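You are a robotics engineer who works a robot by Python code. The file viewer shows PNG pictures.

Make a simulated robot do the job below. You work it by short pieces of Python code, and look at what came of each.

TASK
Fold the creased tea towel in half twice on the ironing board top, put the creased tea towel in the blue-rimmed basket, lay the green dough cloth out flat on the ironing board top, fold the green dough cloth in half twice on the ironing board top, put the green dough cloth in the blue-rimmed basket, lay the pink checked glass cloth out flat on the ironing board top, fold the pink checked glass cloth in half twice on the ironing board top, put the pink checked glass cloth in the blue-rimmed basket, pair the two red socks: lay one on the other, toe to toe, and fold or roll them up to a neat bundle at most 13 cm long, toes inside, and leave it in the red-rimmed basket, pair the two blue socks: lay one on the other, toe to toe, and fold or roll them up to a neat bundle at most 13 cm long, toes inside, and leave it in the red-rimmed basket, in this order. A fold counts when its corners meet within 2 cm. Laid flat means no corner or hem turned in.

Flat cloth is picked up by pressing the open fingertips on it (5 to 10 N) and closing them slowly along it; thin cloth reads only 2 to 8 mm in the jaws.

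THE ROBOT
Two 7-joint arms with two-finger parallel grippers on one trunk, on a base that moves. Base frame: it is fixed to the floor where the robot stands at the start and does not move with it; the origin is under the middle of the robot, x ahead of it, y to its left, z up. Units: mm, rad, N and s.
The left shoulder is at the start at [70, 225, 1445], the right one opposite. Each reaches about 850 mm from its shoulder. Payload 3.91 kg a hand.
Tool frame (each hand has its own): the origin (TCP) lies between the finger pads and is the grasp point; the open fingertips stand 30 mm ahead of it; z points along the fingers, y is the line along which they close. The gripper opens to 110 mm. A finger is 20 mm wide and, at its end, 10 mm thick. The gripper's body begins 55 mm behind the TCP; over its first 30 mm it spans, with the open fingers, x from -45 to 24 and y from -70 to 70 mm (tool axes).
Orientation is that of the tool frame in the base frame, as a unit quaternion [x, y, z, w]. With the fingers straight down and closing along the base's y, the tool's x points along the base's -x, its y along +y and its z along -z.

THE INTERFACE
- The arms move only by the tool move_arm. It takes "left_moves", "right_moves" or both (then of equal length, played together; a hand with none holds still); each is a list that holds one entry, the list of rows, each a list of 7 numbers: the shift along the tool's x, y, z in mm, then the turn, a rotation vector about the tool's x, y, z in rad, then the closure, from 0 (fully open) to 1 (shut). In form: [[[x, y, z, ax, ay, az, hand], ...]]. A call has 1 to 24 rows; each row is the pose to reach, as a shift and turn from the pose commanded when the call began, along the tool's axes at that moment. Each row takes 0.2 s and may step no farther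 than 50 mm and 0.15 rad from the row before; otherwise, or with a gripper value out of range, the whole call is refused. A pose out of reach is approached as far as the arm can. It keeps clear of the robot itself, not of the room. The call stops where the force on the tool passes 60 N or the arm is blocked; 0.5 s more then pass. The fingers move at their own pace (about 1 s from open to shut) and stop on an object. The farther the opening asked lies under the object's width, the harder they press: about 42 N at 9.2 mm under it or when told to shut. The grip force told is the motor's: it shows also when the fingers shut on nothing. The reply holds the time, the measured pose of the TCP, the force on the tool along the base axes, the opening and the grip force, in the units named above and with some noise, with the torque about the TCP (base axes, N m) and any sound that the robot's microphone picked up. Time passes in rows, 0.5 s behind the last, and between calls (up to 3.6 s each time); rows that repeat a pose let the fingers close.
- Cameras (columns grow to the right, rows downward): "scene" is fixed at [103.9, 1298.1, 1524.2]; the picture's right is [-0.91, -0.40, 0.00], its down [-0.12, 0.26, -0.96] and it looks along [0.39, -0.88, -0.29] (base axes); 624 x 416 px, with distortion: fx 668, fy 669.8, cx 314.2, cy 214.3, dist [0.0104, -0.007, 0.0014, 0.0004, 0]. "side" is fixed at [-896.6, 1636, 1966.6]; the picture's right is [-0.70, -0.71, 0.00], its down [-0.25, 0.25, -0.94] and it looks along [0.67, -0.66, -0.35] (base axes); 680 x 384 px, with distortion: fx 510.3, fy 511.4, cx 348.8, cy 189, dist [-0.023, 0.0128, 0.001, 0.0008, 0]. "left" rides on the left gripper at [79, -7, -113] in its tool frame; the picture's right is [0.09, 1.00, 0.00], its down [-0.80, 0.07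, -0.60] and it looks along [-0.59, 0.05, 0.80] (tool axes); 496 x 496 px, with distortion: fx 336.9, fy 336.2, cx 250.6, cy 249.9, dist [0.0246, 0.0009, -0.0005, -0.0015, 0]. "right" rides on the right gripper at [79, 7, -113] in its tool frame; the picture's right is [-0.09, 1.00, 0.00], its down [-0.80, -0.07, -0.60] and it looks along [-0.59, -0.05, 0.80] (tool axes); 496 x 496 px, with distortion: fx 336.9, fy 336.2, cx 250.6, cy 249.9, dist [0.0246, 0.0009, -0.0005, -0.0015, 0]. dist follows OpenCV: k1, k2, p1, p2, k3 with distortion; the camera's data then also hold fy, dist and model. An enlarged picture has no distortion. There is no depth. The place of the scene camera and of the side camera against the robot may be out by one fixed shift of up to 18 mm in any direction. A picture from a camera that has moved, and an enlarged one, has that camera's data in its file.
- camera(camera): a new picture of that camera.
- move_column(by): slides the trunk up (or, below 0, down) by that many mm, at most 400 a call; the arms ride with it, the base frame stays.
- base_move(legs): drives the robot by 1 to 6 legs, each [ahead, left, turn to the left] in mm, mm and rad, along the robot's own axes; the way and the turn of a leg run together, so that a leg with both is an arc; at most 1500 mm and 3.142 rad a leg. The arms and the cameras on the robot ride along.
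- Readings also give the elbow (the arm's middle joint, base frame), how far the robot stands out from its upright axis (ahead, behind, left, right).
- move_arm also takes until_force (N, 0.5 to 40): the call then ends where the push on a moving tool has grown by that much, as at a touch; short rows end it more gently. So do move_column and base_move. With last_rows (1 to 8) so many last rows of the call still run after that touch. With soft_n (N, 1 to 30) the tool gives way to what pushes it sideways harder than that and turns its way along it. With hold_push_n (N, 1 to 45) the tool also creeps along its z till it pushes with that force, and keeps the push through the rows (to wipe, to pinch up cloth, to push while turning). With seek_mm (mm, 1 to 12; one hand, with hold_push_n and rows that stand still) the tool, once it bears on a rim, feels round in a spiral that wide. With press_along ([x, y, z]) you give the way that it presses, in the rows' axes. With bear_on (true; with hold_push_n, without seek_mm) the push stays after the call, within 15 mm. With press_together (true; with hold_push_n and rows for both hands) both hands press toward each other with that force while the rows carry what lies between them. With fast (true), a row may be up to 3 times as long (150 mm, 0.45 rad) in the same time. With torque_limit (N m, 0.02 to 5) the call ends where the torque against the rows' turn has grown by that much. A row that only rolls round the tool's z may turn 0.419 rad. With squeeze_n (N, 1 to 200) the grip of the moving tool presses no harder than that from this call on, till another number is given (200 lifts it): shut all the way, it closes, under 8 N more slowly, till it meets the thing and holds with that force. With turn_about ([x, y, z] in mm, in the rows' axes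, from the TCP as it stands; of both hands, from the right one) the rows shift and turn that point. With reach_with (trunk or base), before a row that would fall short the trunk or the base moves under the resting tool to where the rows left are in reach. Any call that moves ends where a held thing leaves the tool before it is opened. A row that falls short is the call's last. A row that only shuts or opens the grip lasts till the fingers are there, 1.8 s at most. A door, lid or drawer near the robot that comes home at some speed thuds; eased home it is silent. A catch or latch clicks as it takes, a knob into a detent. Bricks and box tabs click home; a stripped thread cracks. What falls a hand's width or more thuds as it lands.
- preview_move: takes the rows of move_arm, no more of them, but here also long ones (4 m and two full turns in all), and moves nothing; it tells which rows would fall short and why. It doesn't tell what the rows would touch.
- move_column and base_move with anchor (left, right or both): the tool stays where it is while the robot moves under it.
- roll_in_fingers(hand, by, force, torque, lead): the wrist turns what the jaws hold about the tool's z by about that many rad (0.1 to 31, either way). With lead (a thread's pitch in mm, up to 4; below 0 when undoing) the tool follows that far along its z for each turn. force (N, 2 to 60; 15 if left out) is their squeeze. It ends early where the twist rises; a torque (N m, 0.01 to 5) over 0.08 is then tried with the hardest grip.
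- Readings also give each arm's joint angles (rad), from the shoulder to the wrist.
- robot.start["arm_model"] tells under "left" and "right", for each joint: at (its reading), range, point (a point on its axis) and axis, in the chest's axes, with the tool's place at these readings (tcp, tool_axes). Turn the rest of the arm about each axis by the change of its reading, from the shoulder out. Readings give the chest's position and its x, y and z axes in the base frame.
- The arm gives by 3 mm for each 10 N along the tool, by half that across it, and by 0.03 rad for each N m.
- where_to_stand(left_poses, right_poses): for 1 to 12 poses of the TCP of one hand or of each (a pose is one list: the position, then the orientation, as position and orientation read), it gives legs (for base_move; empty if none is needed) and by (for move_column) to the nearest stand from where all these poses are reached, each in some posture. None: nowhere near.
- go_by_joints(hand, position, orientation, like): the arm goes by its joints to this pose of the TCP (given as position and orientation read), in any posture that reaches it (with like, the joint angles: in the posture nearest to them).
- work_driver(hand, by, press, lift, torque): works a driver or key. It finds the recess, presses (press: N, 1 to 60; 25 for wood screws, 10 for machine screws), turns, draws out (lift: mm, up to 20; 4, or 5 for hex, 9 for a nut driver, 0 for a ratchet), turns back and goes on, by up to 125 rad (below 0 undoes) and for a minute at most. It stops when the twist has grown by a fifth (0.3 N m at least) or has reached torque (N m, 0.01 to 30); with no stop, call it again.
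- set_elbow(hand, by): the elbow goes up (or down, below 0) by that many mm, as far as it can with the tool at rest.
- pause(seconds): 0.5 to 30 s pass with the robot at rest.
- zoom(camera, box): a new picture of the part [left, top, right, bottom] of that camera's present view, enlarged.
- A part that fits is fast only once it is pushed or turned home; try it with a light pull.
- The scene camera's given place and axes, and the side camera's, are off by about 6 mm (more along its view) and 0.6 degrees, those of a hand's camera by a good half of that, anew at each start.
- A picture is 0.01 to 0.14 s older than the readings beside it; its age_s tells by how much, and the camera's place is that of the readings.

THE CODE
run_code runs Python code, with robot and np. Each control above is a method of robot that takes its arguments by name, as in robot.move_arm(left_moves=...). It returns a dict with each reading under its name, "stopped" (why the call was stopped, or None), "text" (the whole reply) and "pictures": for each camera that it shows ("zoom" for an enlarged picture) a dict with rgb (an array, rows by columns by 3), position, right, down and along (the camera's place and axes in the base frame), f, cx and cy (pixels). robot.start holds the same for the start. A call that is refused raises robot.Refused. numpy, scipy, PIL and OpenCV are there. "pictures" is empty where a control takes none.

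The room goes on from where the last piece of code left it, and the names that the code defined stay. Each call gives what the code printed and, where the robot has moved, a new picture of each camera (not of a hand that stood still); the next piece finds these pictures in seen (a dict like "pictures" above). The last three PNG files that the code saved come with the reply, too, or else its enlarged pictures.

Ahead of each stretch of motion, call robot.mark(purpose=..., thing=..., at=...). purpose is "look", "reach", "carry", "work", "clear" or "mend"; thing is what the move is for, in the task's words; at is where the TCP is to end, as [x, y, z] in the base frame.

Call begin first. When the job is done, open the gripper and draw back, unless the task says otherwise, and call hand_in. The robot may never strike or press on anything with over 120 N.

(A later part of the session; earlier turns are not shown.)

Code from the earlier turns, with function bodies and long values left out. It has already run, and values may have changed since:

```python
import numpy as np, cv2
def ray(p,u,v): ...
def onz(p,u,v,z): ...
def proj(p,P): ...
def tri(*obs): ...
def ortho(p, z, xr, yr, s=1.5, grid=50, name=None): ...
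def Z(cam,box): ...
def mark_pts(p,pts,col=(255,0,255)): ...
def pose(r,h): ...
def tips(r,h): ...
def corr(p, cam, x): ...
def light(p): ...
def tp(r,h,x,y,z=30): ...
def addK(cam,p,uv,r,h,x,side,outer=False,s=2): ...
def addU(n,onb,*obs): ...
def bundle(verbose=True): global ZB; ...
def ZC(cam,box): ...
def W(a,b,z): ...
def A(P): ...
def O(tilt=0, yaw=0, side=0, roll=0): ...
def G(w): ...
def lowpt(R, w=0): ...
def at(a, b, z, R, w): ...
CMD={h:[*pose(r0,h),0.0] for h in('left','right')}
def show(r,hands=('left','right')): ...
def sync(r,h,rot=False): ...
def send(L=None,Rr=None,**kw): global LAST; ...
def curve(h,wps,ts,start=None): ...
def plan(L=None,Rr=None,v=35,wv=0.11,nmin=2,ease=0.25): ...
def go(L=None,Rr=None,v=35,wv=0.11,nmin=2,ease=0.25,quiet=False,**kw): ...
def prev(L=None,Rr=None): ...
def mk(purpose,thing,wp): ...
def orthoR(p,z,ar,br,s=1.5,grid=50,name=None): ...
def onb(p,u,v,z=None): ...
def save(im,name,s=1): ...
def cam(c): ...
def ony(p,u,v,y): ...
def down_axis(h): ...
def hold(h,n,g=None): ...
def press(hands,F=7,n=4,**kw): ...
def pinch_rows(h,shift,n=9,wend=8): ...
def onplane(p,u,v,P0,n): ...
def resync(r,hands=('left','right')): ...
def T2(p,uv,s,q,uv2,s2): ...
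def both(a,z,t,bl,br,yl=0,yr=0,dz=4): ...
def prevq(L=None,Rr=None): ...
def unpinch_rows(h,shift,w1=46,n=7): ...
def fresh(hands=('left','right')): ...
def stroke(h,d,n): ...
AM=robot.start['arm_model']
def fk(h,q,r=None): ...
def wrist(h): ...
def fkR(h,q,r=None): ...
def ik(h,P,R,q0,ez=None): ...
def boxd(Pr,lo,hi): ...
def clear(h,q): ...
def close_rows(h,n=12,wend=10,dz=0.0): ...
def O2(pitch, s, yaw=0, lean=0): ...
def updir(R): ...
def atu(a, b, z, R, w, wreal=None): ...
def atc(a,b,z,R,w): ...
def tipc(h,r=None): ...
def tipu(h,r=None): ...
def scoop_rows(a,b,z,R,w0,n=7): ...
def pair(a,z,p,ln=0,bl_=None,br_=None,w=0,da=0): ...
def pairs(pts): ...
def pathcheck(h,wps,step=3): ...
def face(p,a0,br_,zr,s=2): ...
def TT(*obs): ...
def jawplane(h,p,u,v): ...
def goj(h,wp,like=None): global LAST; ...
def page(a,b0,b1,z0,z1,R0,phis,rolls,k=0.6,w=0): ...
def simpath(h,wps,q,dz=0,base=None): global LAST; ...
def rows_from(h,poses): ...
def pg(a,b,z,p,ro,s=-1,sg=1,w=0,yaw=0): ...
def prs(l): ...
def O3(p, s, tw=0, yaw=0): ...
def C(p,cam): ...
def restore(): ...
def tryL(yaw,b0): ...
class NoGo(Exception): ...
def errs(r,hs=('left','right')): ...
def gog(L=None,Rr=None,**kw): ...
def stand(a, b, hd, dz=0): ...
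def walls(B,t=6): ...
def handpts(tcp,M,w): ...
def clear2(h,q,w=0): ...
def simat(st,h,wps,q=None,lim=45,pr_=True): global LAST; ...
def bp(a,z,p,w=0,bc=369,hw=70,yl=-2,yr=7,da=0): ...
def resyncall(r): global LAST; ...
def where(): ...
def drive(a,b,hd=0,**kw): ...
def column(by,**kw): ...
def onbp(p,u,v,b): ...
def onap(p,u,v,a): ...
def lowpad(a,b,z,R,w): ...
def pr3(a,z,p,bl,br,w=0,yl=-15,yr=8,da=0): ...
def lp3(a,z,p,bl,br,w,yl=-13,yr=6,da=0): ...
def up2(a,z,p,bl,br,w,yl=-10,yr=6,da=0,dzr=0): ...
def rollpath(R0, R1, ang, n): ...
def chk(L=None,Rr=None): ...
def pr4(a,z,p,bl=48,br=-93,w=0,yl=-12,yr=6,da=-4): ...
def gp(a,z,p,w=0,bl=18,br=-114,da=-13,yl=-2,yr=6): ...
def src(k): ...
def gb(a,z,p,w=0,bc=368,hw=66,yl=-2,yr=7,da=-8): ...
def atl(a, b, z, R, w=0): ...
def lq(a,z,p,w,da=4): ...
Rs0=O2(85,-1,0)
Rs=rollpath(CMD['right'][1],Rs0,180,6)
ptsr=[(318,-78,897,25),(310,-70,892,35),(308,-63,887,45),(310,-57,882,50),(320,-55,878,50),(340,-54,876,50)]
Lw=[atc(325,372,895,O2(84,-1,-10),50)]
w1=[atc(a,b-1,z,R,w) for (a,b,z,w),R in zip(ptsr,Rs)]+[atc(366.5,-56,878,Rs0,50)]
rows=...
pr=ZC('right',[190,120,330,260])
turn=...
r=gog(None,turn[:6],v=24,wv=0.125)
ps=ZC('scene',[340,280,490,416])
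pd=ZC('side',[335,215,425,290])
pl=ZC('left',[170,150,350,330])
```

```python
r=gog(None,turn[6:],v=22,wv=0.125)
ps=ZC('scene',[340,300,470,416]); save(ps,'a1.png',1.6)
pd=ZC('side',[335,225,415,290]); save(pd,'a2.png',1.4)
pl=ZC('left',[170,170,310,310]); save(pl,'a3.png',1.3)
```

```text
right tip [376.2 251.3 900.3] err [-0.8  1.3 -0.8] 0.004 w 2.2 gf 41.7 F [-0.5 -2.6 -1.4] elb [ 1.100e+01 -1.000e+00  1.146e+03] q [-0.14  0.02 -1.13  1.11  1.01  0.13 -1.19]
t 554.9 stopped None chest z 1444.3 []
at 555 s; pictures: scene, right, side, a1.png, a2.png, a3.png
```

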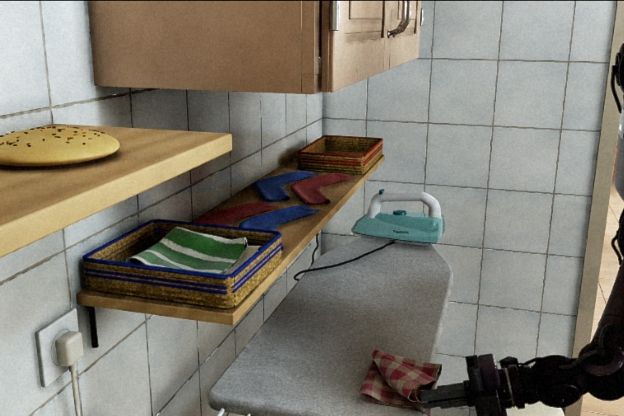

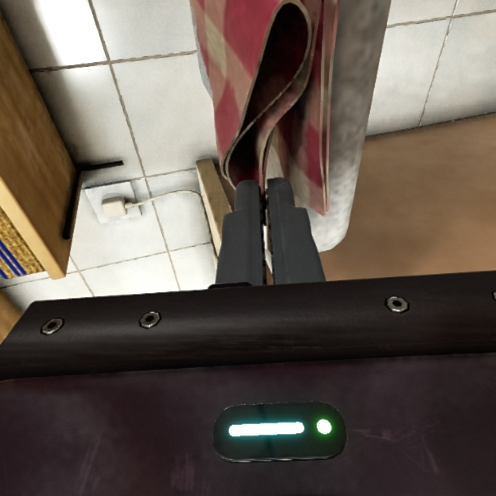

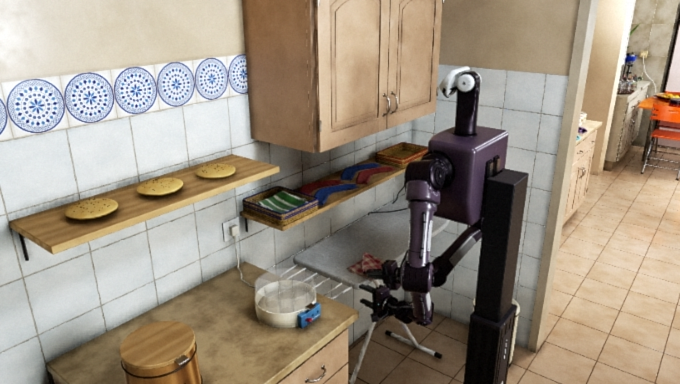

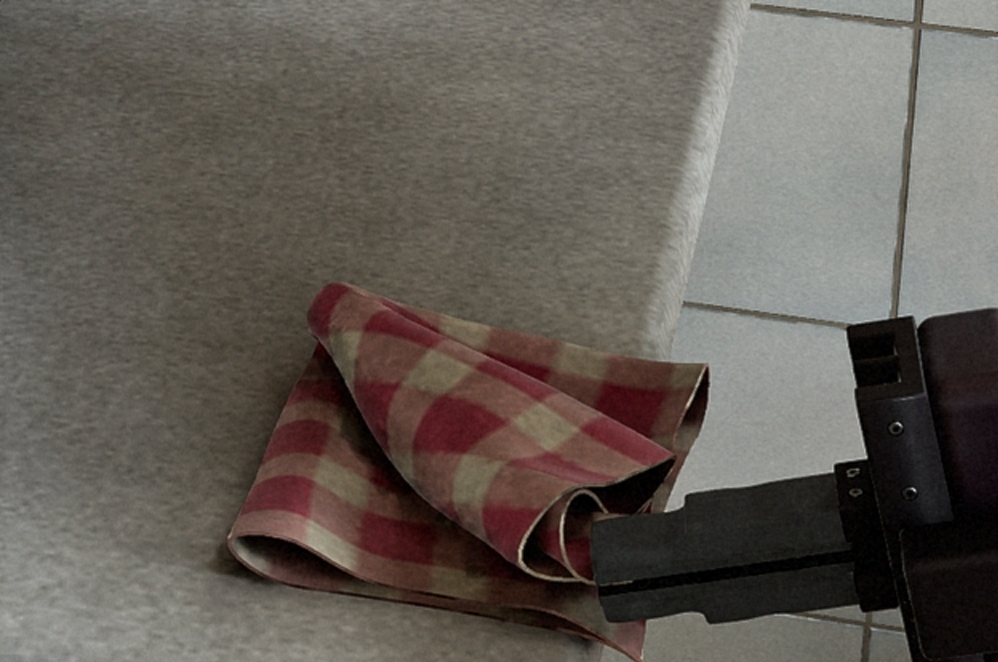

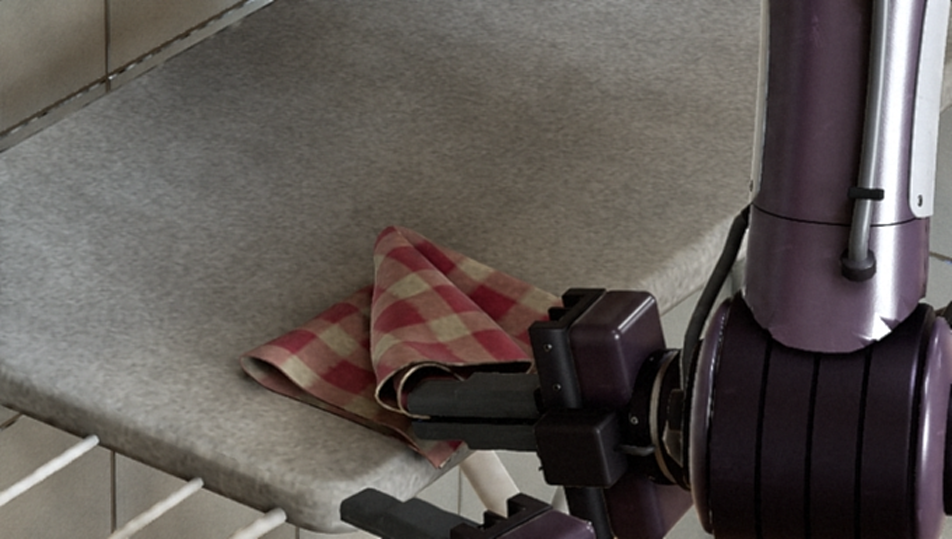

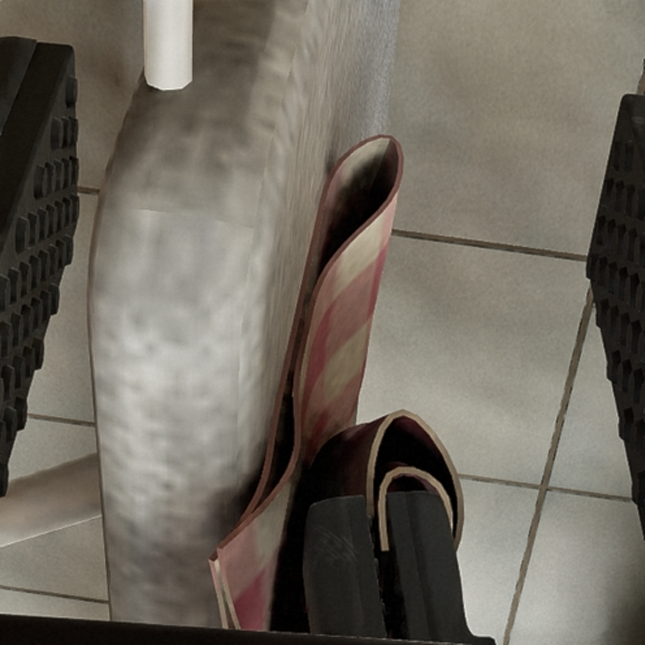

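```python
pr=cam('right')
ps2=ZC('scene',[365,340,450,410]); save(ps2,'a1.png',1.7)
pr2=ZC('right',[170,0,390,220]); save(pr2,'a2.png',1.6)
print('F tip',TT((ps,675/1.6,458/1.6),(pr,290,3),(pd,532/1.4,365/1.4)))
print('F low',TT((ps,648/1.6,505/1.6),(pr,311,45)))
print('Q top',TT((ps,333/1.6,283/1.6),(pd,391/1.4,226/1.4)))
print('curl',TT((ps,519/1.6,560/1.6),(pd,377/1.4,395/1.4)))
print('P top',onap(ps,709/1.6,365/1.6,360))
```

```text
F tip (array([360.4, 174.1, 896. ]), [0.7, 0.4, 1.0])
F low (array([366.6, 186.4, 886.3]), [0.1, 0.1])
Q top (array([477.4, 133. , 919.1]), [0.5, 0.5])
curl (array([397.8, 256.8, 902.9]), [0.0, 0.0])
P top [360.   36.8 856.6]
at 555 s; pictures: a1.png, a2.png
```

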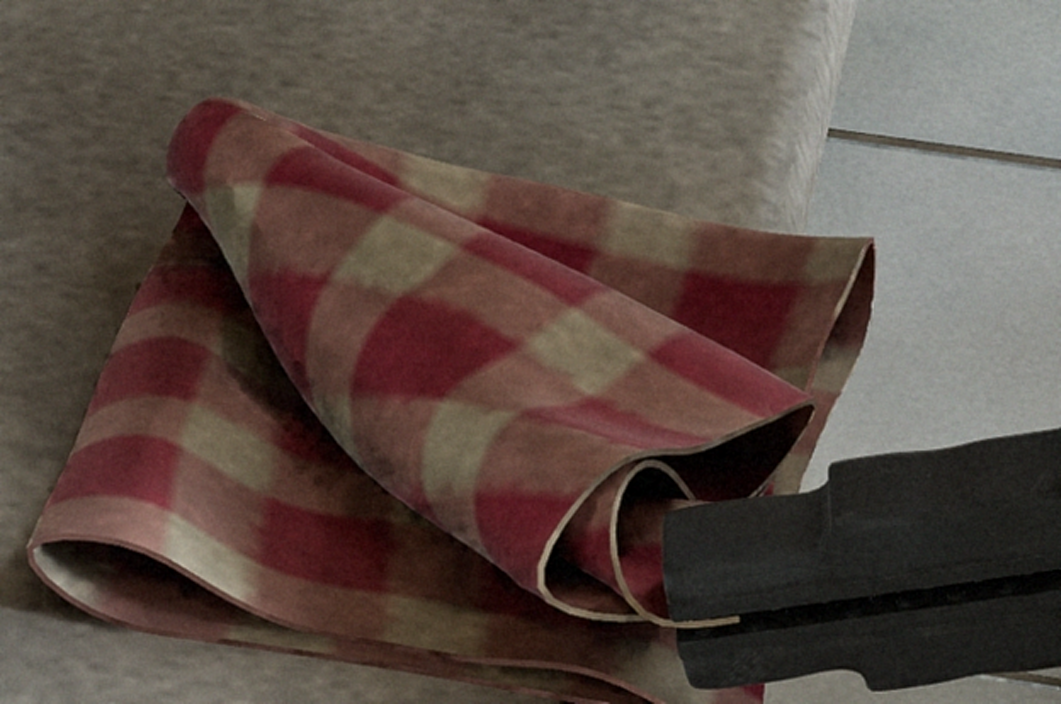

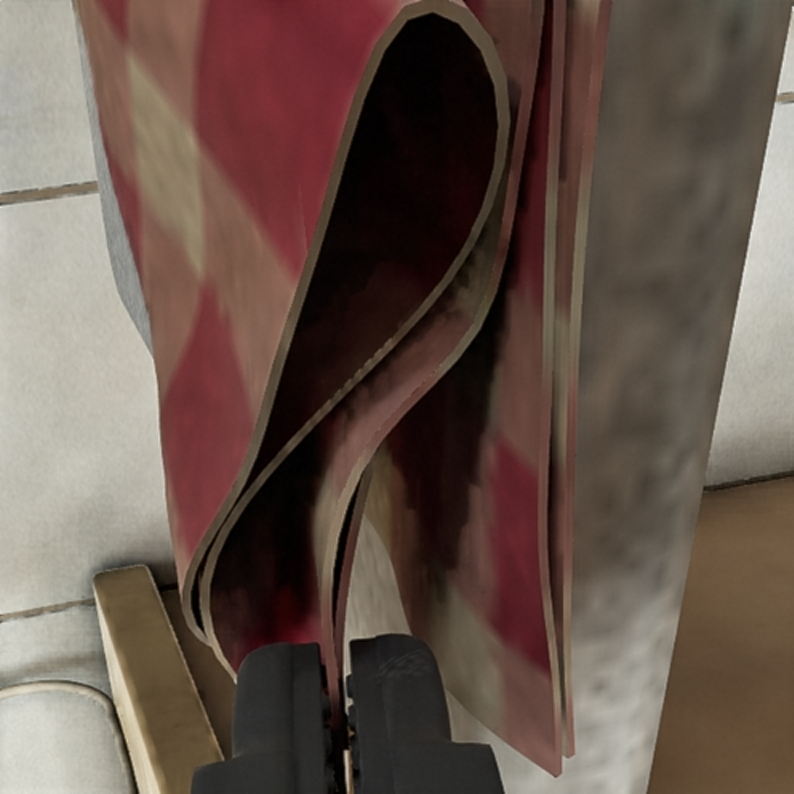

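```python
print(AM['left']['range'])
def handcloud(P,R,w):
    S=[]
    for x in np.linspace(-45,24,5):
        for y in np.linspace(-70,70,9):
            for z in(-55,-70,-85): S.append(((x,y,z),0))
    for sy in(-1,1):
        for x in(-10,10):
            for y,z in((0,30),(10,30),(10,15),(10,5),(15,3),(15,-12),(15,-25),(15,-40),(15,-54)): S.append(((x,sy*(w/2+y),z),0))
    S+=[((0,0,-120),38),((0,0,-155),40),((0,0,-190),45),((88,0,-122),22),((60,0,-122),15),((-30,10,-100),17),((-30,-10,-100),17),((0,45,-80),24),((0,-45,-80),24)]
    return np.array([P+R.apply(v) for v,_ in S]),np.array([r_ for _,r_ in S])
def hgap(wl,wr):
    a,ra=handcloud(wl[0],wl[1],110*(1-wl[2])); b,rb=handcloud(wr[0],wr[1],110*(1-wr[2]))
    return round(float((np.linalg.norm(a[:,None]-b[None],axis=2)-ra[:,None]-rb[None]).min()))
print([onb(ps2,u/1.7,v/1.7,z) for u,v,z in((812,403,897),(700,345,902),(560,272,907),(430,205,912))])
for yw in(-109,-90,-70,71):
    Rv=O2(0,-1,yw)
    Lp=[atc(370,375,975,O2(58,-1,-10+0.15*(yw+10)),46),atc(425,320,1010,O2(25,-1,-10+0.5*(yw+10)),44),atc(410,215,985,O2(3,-1,-10+0.92*(yw+10)),44),atc(388,177,935,Rv,44),atc(388,177,889,Rv,44),atc(420,205,950,Rv,0),atc(475,245,925,Rv,0)]
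    print(yw,prevq(Lp,None),[hgap(w,CMD['right']) for w in Lp]); simat(None,'left',Lp[3:])
```

```text
[[-1.15192, 2.96706], [-0.40143, 2.56563], [-2.56563, 2.56563], [0.03491, 2.51327], [-1.46608, 1.46608], [-2.00713, 2.00713], [-3.00197, 3.00197]]
[array([360.5, 174. , 897. ]), array([381.4, 168.1, 902. ]), array([408.2, 157.9, 907. ]), array([433.7, 148.9, 912. ])]
-109 ok [84, 108, 77, 39, 28, 56, 83]
   l 0.0 [1.21, 0.06, -1.84, 1.27, -1.19, -0.26, -0.69] el [321.0, 435.0, 1334.0] wr [388.0, 177.0, 1155.0] {}
   l 0.0 [1.14, 0.01, -1.9, 1.13, -1.1, -0.26, -0.77] el [311.0, 421.0, 1313.0] wr [388.0, 177.0, 1109.0] {'board': 9}
   l 0.0 [1.26, 0.12, -1.83, 1.26, -1.2, -0.21, -0.76] el [326.0, 454.0, 1348.0] wr [420.0, 205.0, 1170.0] {}
   l 0.0 [1.25, 0.11, -1.88, 1.03, -1.12, -0.1, -0.96] el [325.0, 453.0, 1345.0] wr [475.0, 245.0, 1145.0] {}
-90 ok [80, 103, 73, 38, 27, 55, 86]
   l 0.0 [0.14, -0.11, -0.63, 1.45, -0.04, -1.63, -2.47] el [100.0, 393.0, 1153.0] wr [388.0, 177.0, 1155.0] {}
   l 0.0 [0.15, -0.11, -0.63, 1.31, -0.03, -1.5, -2.47] el [103.0, 393.0, 1153.0] wr [388.0, 177.0, 1109.0] {'board': 9}
   l 0.0 [0.18, -0.11, -0.53, 1.45, -0.07, -1.67, -2.54] el [113.0, 393.0, 1156.0] wr [420.0, 205.0, 1170.0] {}
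   l 0.0 [0.3, -0.12, -0.38, 1.24, -0.11, -1.57, -2.63] el [147.0, 393.0, 1167.0] wr [475.0, 245.0, 1145.0] {'shelf': 41}
-70 ok [76, 92, 68, 31, 11, 56, 83]
   l 0.0 [0.14, -0.1, -0.66, 1.45, 0.12, -1.63, -2.24] el [100.0, 394.0, 1153.0] wr [388.0, 177.0, 1155.0] {}
   l 0.0 [0.14, -0.12, -0.65, 1.31, 0.11, -1.5, -2.24] el [100.0, 389.0, 1154.0] wr [388.0, 177.0, 1109.0] {'board': 9}
   l 0.0 [0.19, -0.11, -0.56, 1.45, 0.08, -1.67, -2.3] el [114.0, 394.0, 1156.0] wr [420.0, 205.0, 1170.0] {}
   l 0.0 [0.29, -0.13, -0.4, 1.24, 0.03, -1.57, -2.4] el [146.0, 390.0, 1166.0] wr [475.0, 245.0, 1145.0] {}
71 left hand row 3, 4, 5, 6, 7 (row 3: the arm would meet the robot's body; short by 77.0 mm and 0.541 rad [43, 70, 76, 39, 25, 56, 83]
   l 0.0 [0.25, -0.2, -0.82, 1.27, 1.2, -1.62, -0.69] el [127.0, 362.0, 1166.0] wr [388.0, 177.0, 1155.0] {}
   l 0.0 [0.16, -0.31, -0.63, 1.16, 1.01, -1.4, -0.66] el [103.0, 336.0, 1168.0] wr [388.0, 177.0, 1109.0] {'board': 9}
   l 0.0 [0.29, -0.15, -0.75, 1.31, 1.05, -1.68, -0.63] el [141.0, 380.0, 1167.0] wr [420.0, 205.0, 1170.0] {}
   l 0.0 [0.35, -0.23, -0.47, 1.12, 0.86, -1.52, -0.68] el [158.0, 360.0, 1178.0] wr [475.0, 245.0, 1145.0] {}
at 555 s; pictures: scene, side
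```

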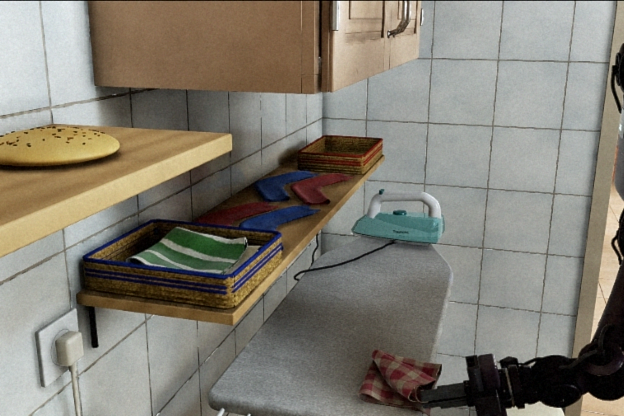

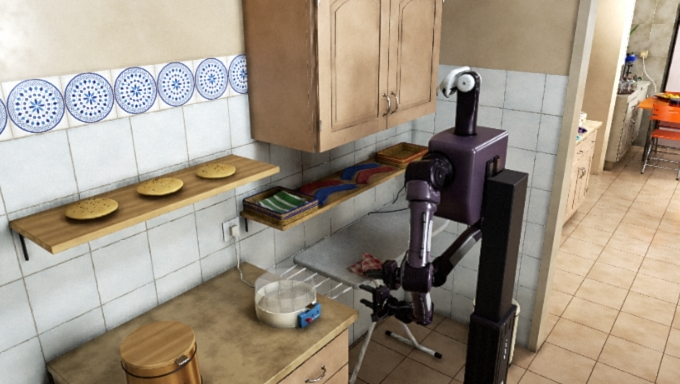

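```python
yw=-92; Rv=O2(0,-1,yw)
Lp=[atc(362,375,975,O2(58,-1,-10+0.15*(yw+10)),46),atc(420,320,1005,O2(25,-1,-10+0.5*(yw+10)),44),atc(408,215,980,O2(3,-1,-10+0.92*(yw+10)),44),atc(389,178,930,Rv,44)]
mk('mend','pink checked glass cloth',atc(389,178,889,Rv,44))
r=gog(Lp,None,v=34,wv=0.135)
ps2=ZC('scene',[365,330,460,410]); save(ps2,'a1.png',1.5)
pl=ZC('left',[140,60,360,280]); save(pl,'a2.png',1.5)
pr2=ZC('right',[120,0,340,220]); save(pr2,'a3.png',1.3)
```

```text
left tip [389.7 177.8 930.4] err [ 0.7 -0.3  0.4] 0.005 w 44.4 gf 0.1 F [ 0.4 -0.6  1.1] elb [ 314.  441. 1311.] q [ 1.12  0.08 -1.71  1.26 -1.26 -0.38 -0.45]
t 559.4 stopped None chest z 1443.9 []
at 559 s; pictures: scene, left, side, a1.png, a2.png, a3.png
```

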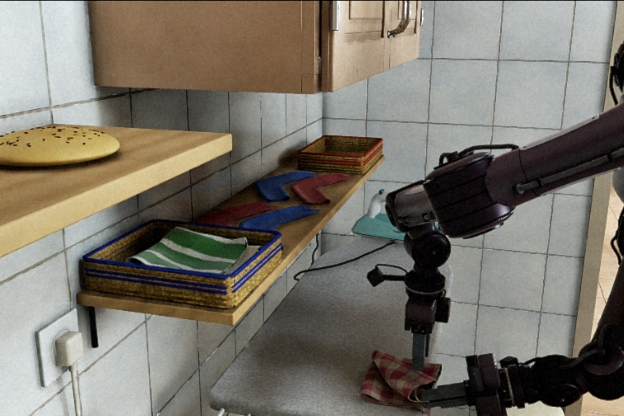

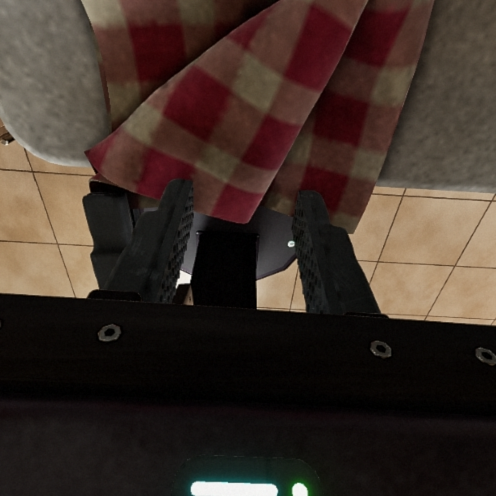

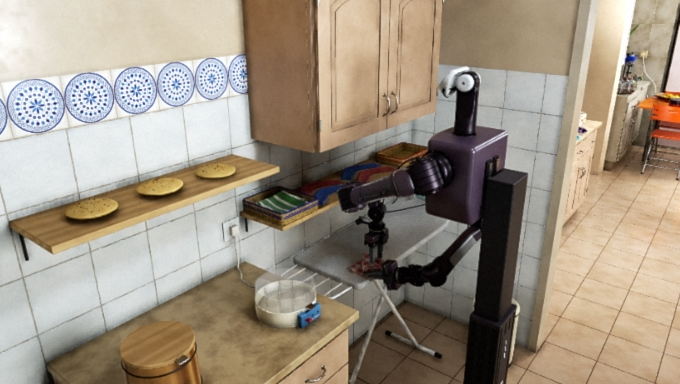

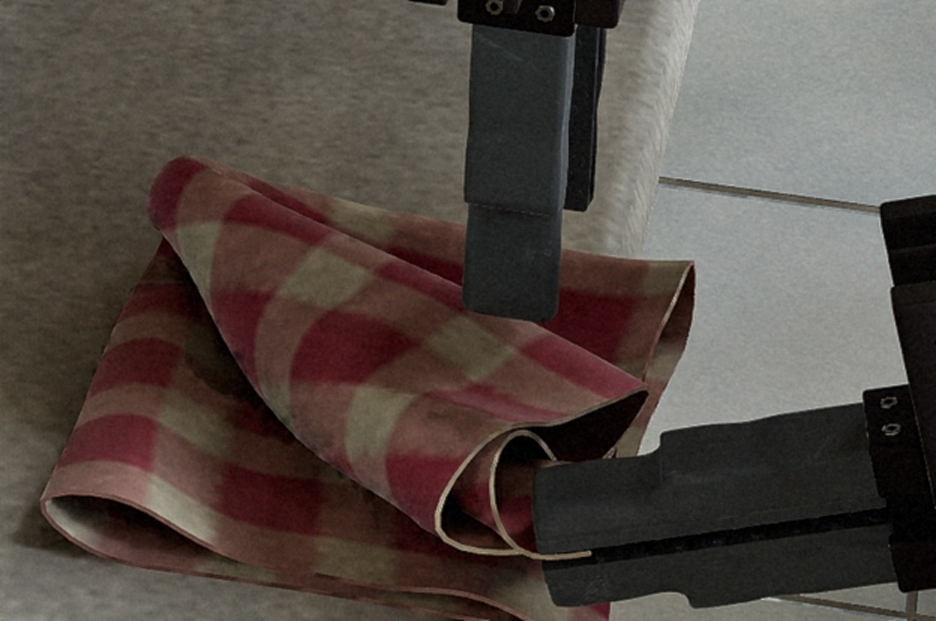

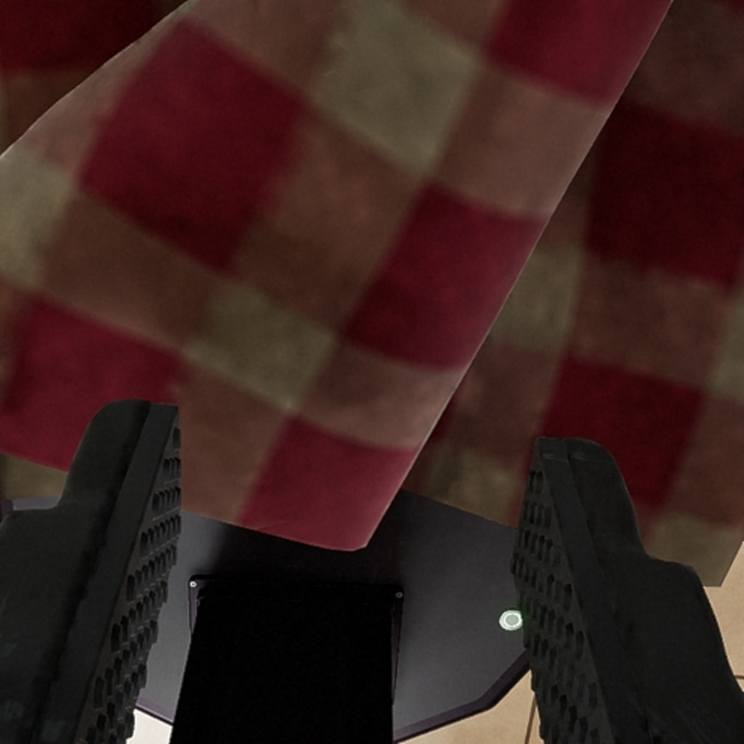

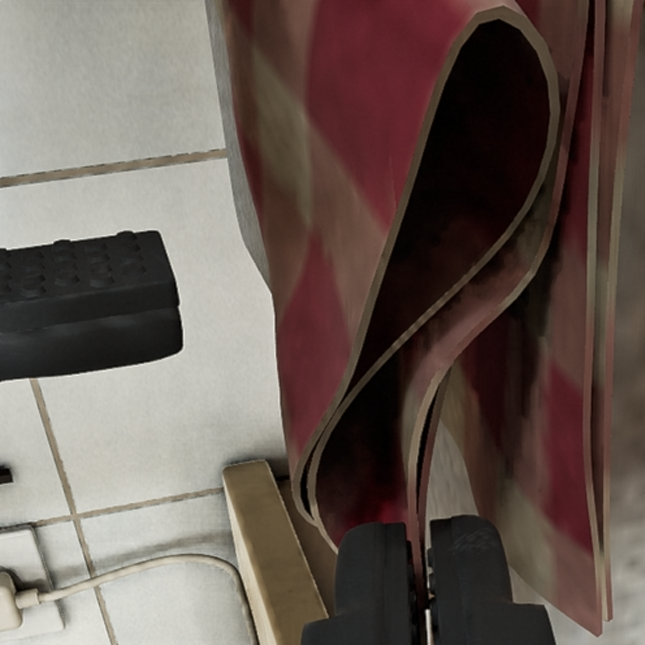

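```python
print([onb(pl,u/1.5,v/1.5,z) for u,v,z in((368,545,896),(470,365,899),(550,215,901),(672,0,904))])
rows=[atc(387,179,z,Rv,44) for z in(916,903,894,889.5)]+[atc(387,b,889.5,Rv,w) for b,w in((179,32),(179,20),(179,10),(179,0),(179,0),(179,0))]
chk(rows,None); r=send(rows,None); show(r)
ps2=ZC('scene',[365,330,460,410]); save(ps2,'a1.png',1.5)
pl=ZC('left',[140,60,360,280]); save(pl,'a2.png',1.5)
pr2=ZC('right',[150,0,370,220]); save(pr2,'a3.png',1.3)
```

```text
[array([359.9, 174.3, 896. ]), array([395.5, 160.5, 899. ]), array([419.3, 151.9, 901. ]), array([447.2, 141.2, 904. ])]
left tip [387.4 179.4 890.9] err [0.4 0.3 1.4] 0.004 w 2.4 gf 42.1 F [-1.3  1.9  3.3] elb [ 305.  433. 1294.] q [ 1.06  0.05 -1.76  1.16 -1.17 -0.38 -0.53]
right tip [376.6 250.  900.9] err [-0.5  0.1 -0.2] 0.003 w 2.2 gf 42.2 F [-1.1 -3.1 -1.4] elb [ 1.000e+01 -1.000e+00  1.146e+03] q [-0.14  0.02 -1.13  1.12  1.02  0.13 -1.19]
t 563.9 stopped None chest z 1443.9 []
at 564 s; pictures: scene, left, side, a1.png, a2.png, a3.png
```

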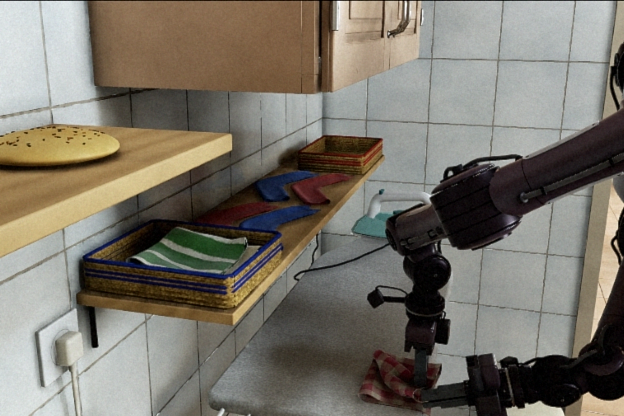

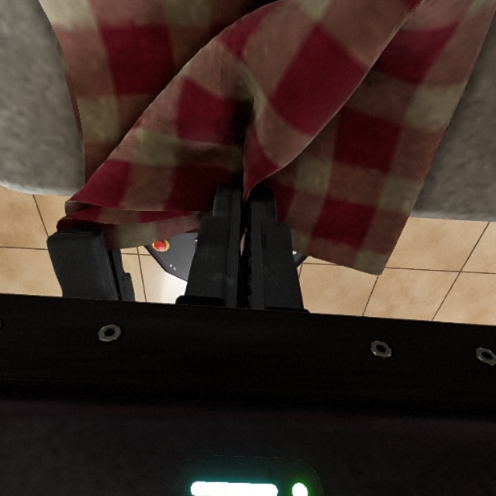

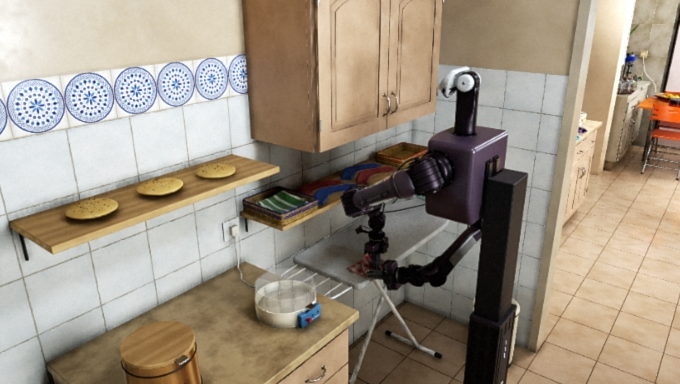

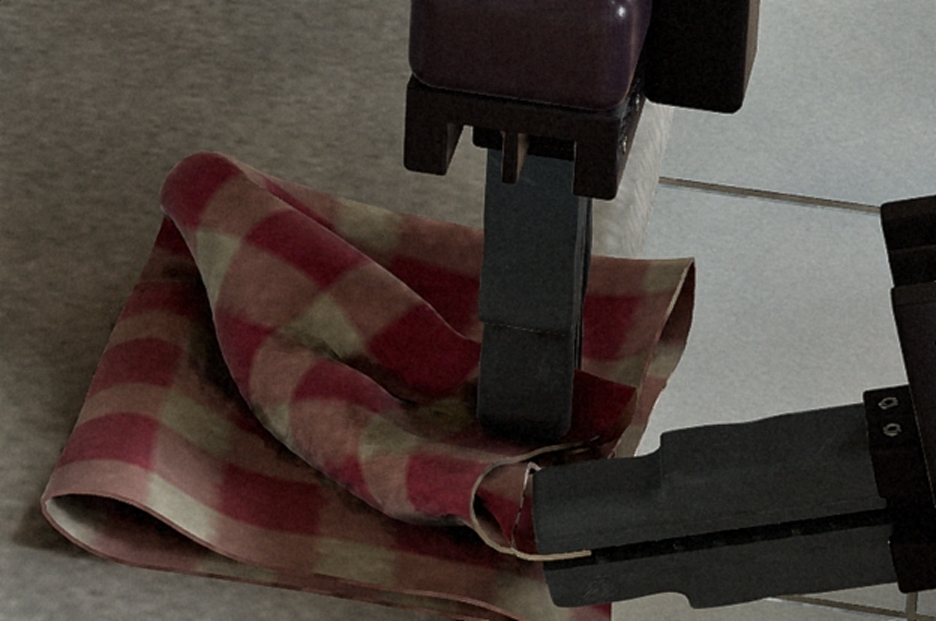

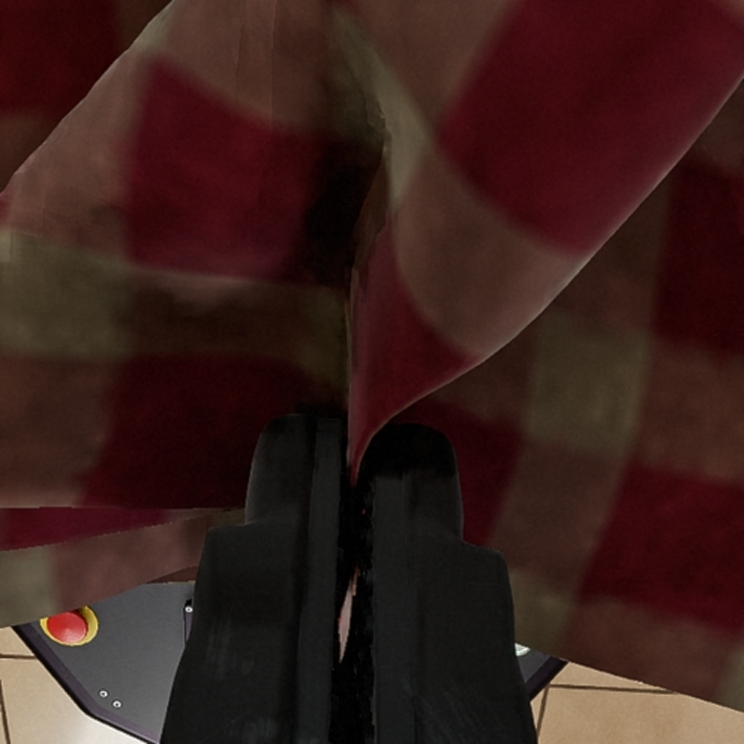

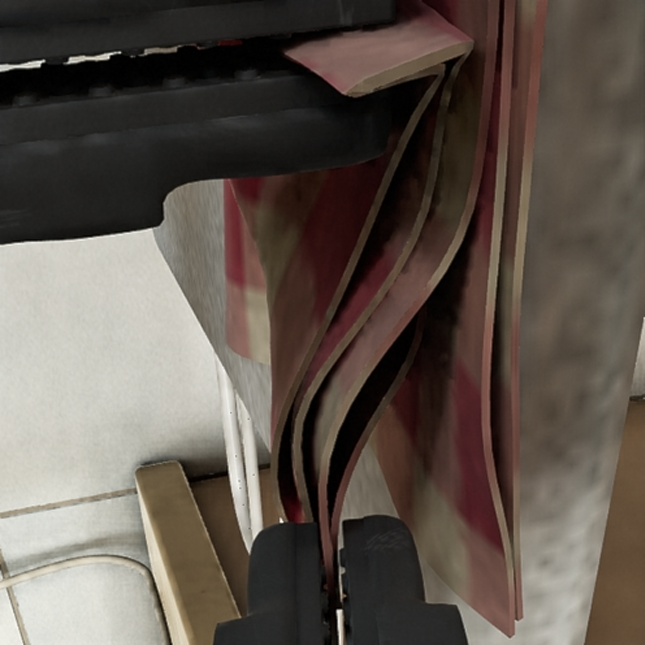

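```python
Lp=[atc(393,178,922,O2(0,-1,-96),0),atc(418,192,957,O2(0,-1,-112),0),atc(452,218,950,O2(0,-1,-130),0),atc(470,231,920,O2(0,-1,-142),0)]
print([hgap(w,CMD['right']) for w in Lp]); simat(None,'left',Lp)
mk('mend','pink checked glass cloth',Lp[-1])
r=gog(Lp,None,v=18,wv=0.1)
ps2=ZC('scene',[345,330,460,416]); save(ps2,'a1.png',1.5)
pd=ZC('side',[335,235,405,285]); save(pd,'a2.png',1.4)
```

```text
[39, 66, 73, 72]
   l 0.0 [1.12, 0.07, -1.74, 1.21, -1.22, -0.35, -0.56] el [313.0, 437.0, 1310.0] wr [393.0, 178.0, 1142.0] {'board': 42}
   l 0.0 [1.22, 0.1, -1.74, 1.25, -1.26, -0.26, -0.82] el [325.0, 448.0, 1338.0] wr [418.0, 192.0, 1177.0] {}
   l 0.0 [1.27, 0.12, -1.82, 1.17, -1.19, -0.16, -1.21] el [329.0, 453.0, 1352.0] wr [452.0, 218.0, 1170.0] {}
   l 0.0 [1.26, 0.08, -1.92, 1.03, -1.1, -0.08, -1.49] el [328.0, 441.0, 1346.0] wr [470.0, 231.0, 1140.0] {'board': 40}
left tip [469.2 231.6 919.7] err [-0.8  0.6 -0.3] 0.002 w 2.4 gf 42.1 F [-1.7 -0.9  1.7] elb [ 328.  447. 1344.] q [ 1.25  0.1  -1.9   1.06 -1.11 -0.11 -1.49]
t 566.8 stopped None chest z 1443.9 []
at 567 s; pictures: scene, left, side, a1.png, a2.png
```

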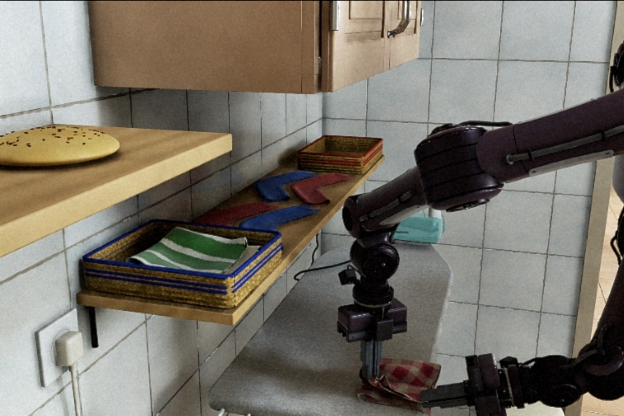

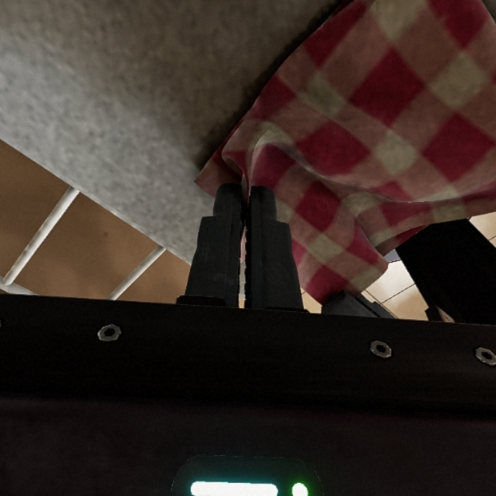

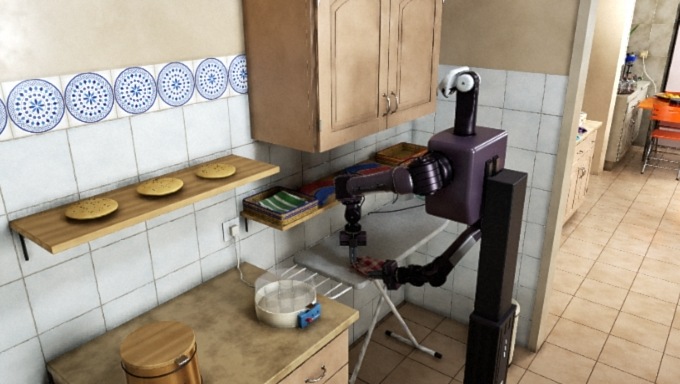

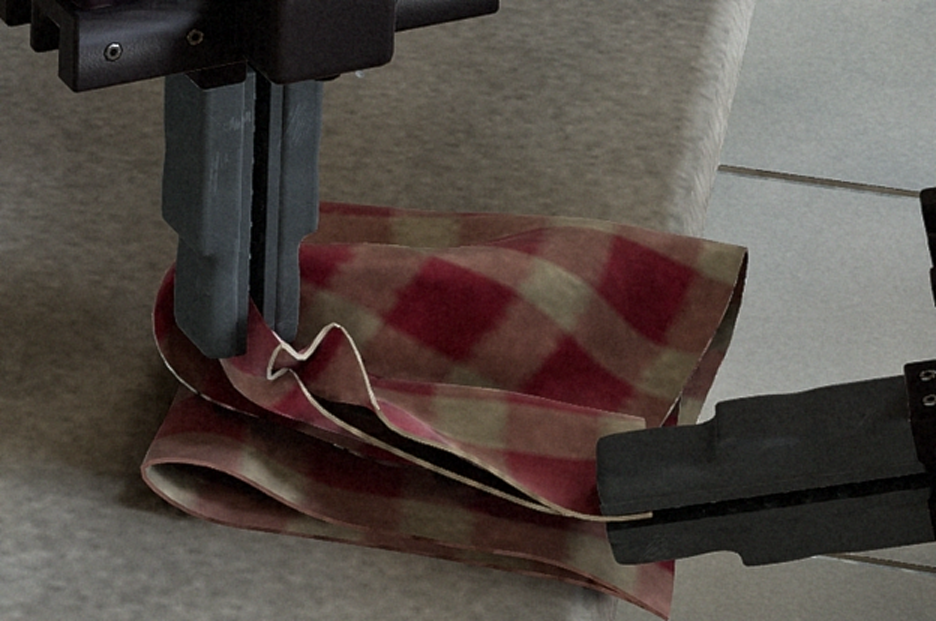

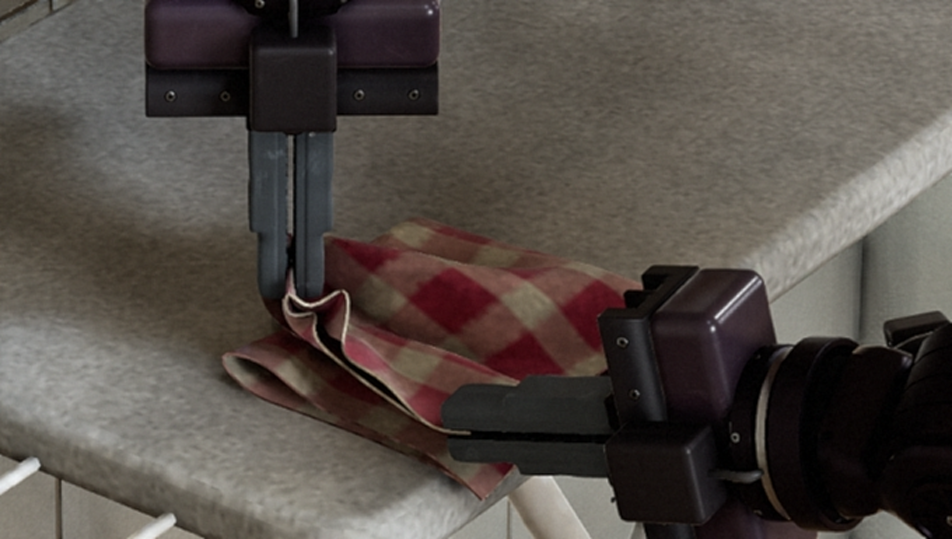

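```python
Rv2=CMD['left'][1]
rows=[atc(475,235,915,Rv2,0),atc(479,238,915,Rv2,12),atc(484,242,916,Rv2,26),atc(487,244,918,Rv2,34),atc(488,246,930,Rv2,36),atc(486,250,950,Rv2,38)]
mk('clear','pink checked glass cloth',rows[-1])
chk(rows,None); r=send(rows,None); show(r,['left'])
ps2=ZC('scene',[345,330,460,416]); save(ps2,'a1.png',1.5)
pd=ZC('side',[335,235,405,285]); save(pd,'a2.png',1.4)
```

```text
left tip [486.  250.6 949.9] err [ 0.1  0.7 -0.1] 0.005 w 38.1 gf 0.1 F [ 0.1 -1.3  1.4] elb [ 332.  464. 1363.] q [ 1.31  0.16 -1.87  1.11 -1.15 -0.08 -1.5 ]
t 568.6 stopped None chest z 1443.9 []
at 569 s; pictures: scene, left, side, a1.png, a2.png
```

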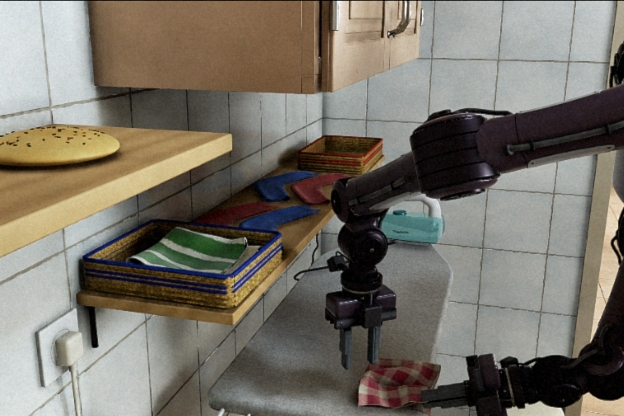

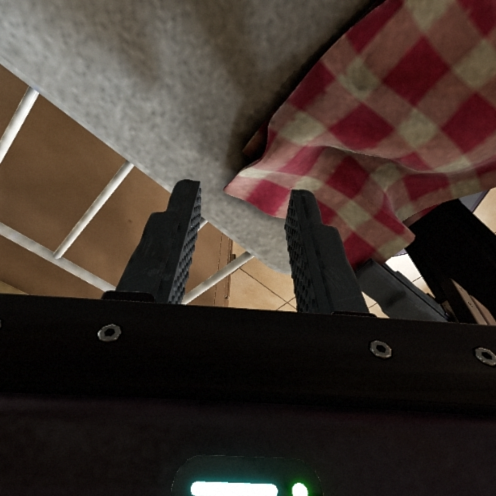

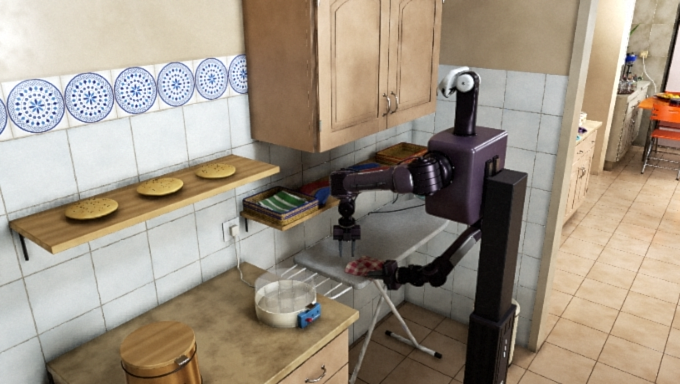

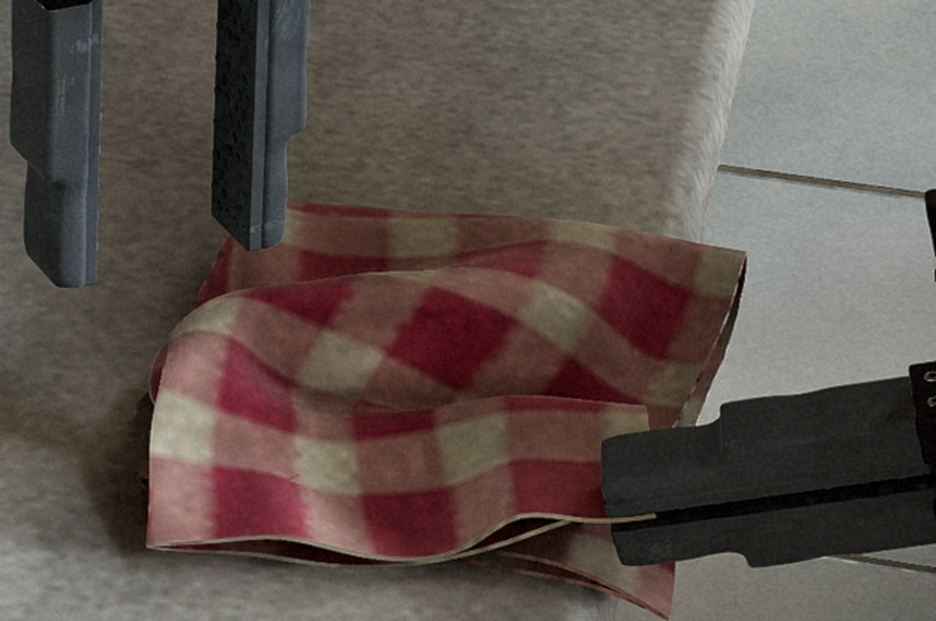

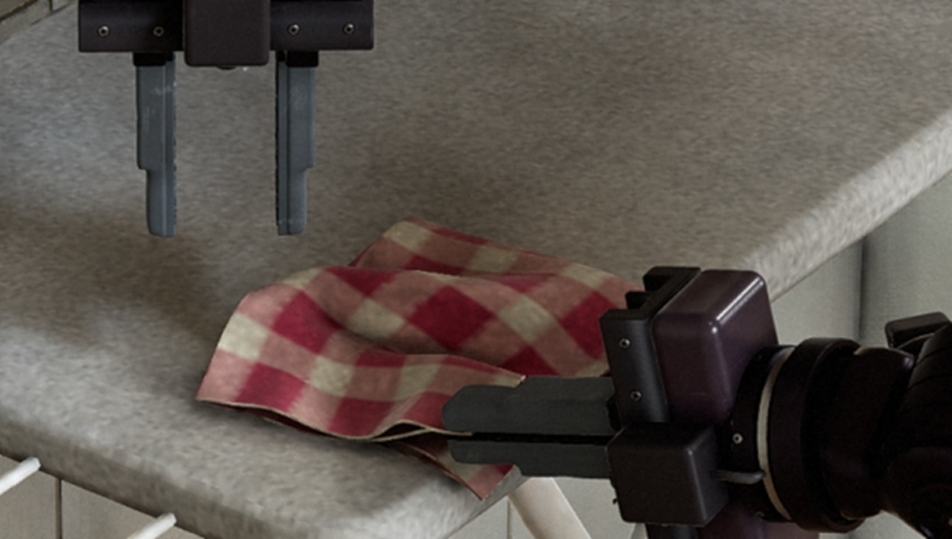

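```python
print('top outer',TT((ps2,654/1.5,516/1.5),(pd,470/1.4,433/1.4)),'bottom',TT((ps2,669/1.5,618/1.5),(pd,481/1.4,498/1.4)))
print('F',TT((ps2,147/1.5,546/1.5),(pd,197/1.4,399/1.4)),'Q',TT((ps2,290/1.5,204/1.5),(pd,412/1.4,219/1.4)))
print(tipc('right'))
pr2=ZC('right',[200,120,360,280]); save(pr2,'a3.png',1.4)
p3=ZC('scene',[410,385,440,416]); save(p3,'a1.png',1.2)
```

```text
top outer (array([364.3, 259.2, 903.8]), [0.1, 0.1]) bottom (array([359.5, 258.1, 876.9]), [0.1, 0.1])
F (array([480.3, 276.4, 885.7]), [0.0, 0.0]) Q (array([471. , 147.3, 910.8]), [0.9, 0.9])
[376.4 250.5 900.8]
at 569 s; pictures: a3.png, a1.png
```

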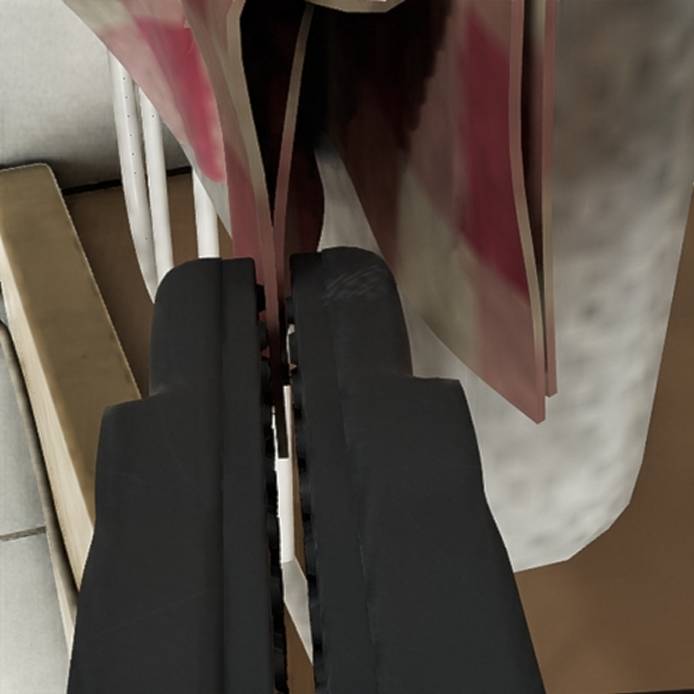

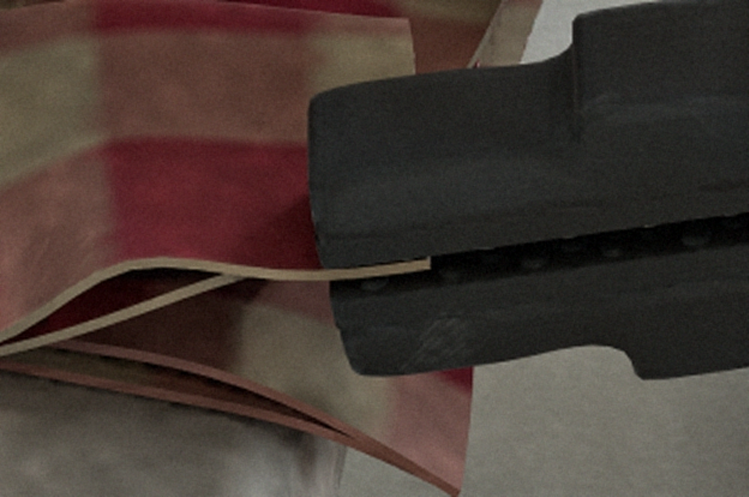

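```python
fresh()
Lp=[atc(468,295,985,O2(10,-1,-100),42),atc(420,345,1000,O2(30,-1,-52),46),atc(358,375,972,O2(60,-1,-22),50),atc(325,372,890,O2(84,-1,-10),54)]
R1=O2(74,1,8)
Rr=[atc(366.5,246.5,896.5,R1,0)]
print([hgap(w,Rr[0]) for w in Lp]); simat(None,'left',Lp)
mk('work','pink checked glass cloth',Rr[-1])
r=gog(Lp,Rr,v=34,wv=0.135)
p3=ZC('scene',[345,330,460,416]); save(p3,'a1.png',1.5)
pl=ZC('left',[170,170,310,310]); save(pl,'a3.png',1.3)
```

```text
[120, 122, 84, 66]
   l 0.0 [1.25, 0.48, -1.65, 1.37, -1.17, -0.09, -0.89] el [305.0, 558.0, 1357.0] wr [475.0, 332.0, 1202.0] {'shelf': 32, 'bb': 41}
   l 0.0 [0.99, 1.06, -1.57, 1.95, -0.63, -0.33, -0.32] el [182.0, 688.0, 1354.0] wr [352.0, 432.0, 1191.0] {}
   l 0.0 [0.36, 1.1, -1.73, 1.98, 0.83, -0.34, -0.78] el [95.0, 695.0, 1299.0] wr [181.0, 446.0, 1082.0] {}
   l 0.0 [0.01, 0.5, -1.62, 1.09, 1.42, 0.06, -0.61] el [46.0, 562.0, 1171.0] wr [110.0, 410.0, 913.0] {}
left tip [324.  370.9 890.1] err [-1.  -1.1  0.1] 0.006 w 54.1 gf 0.1 F [-1.3  0.4  1.4] elb [  24.  561. 1172.] q [-0.08  0.5  -1.45  1.13  1.34  0.18 -0.66]
right tip [366.6 245.5 896.3] err [ 0.  -0.9 -0.3] 0.006 w 2.2 gf 42.1 F [-0.7 -1.9 -1. ] elb [   5.  -11. 1147.] q [-0.16  0.05 -1.14  1.14  1.    0.12 -1.19]
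t 575.2 stopped None chest z 1444.8 []
at 575 s; pictures: scene, right, left, side, a1.png, a3.png
```

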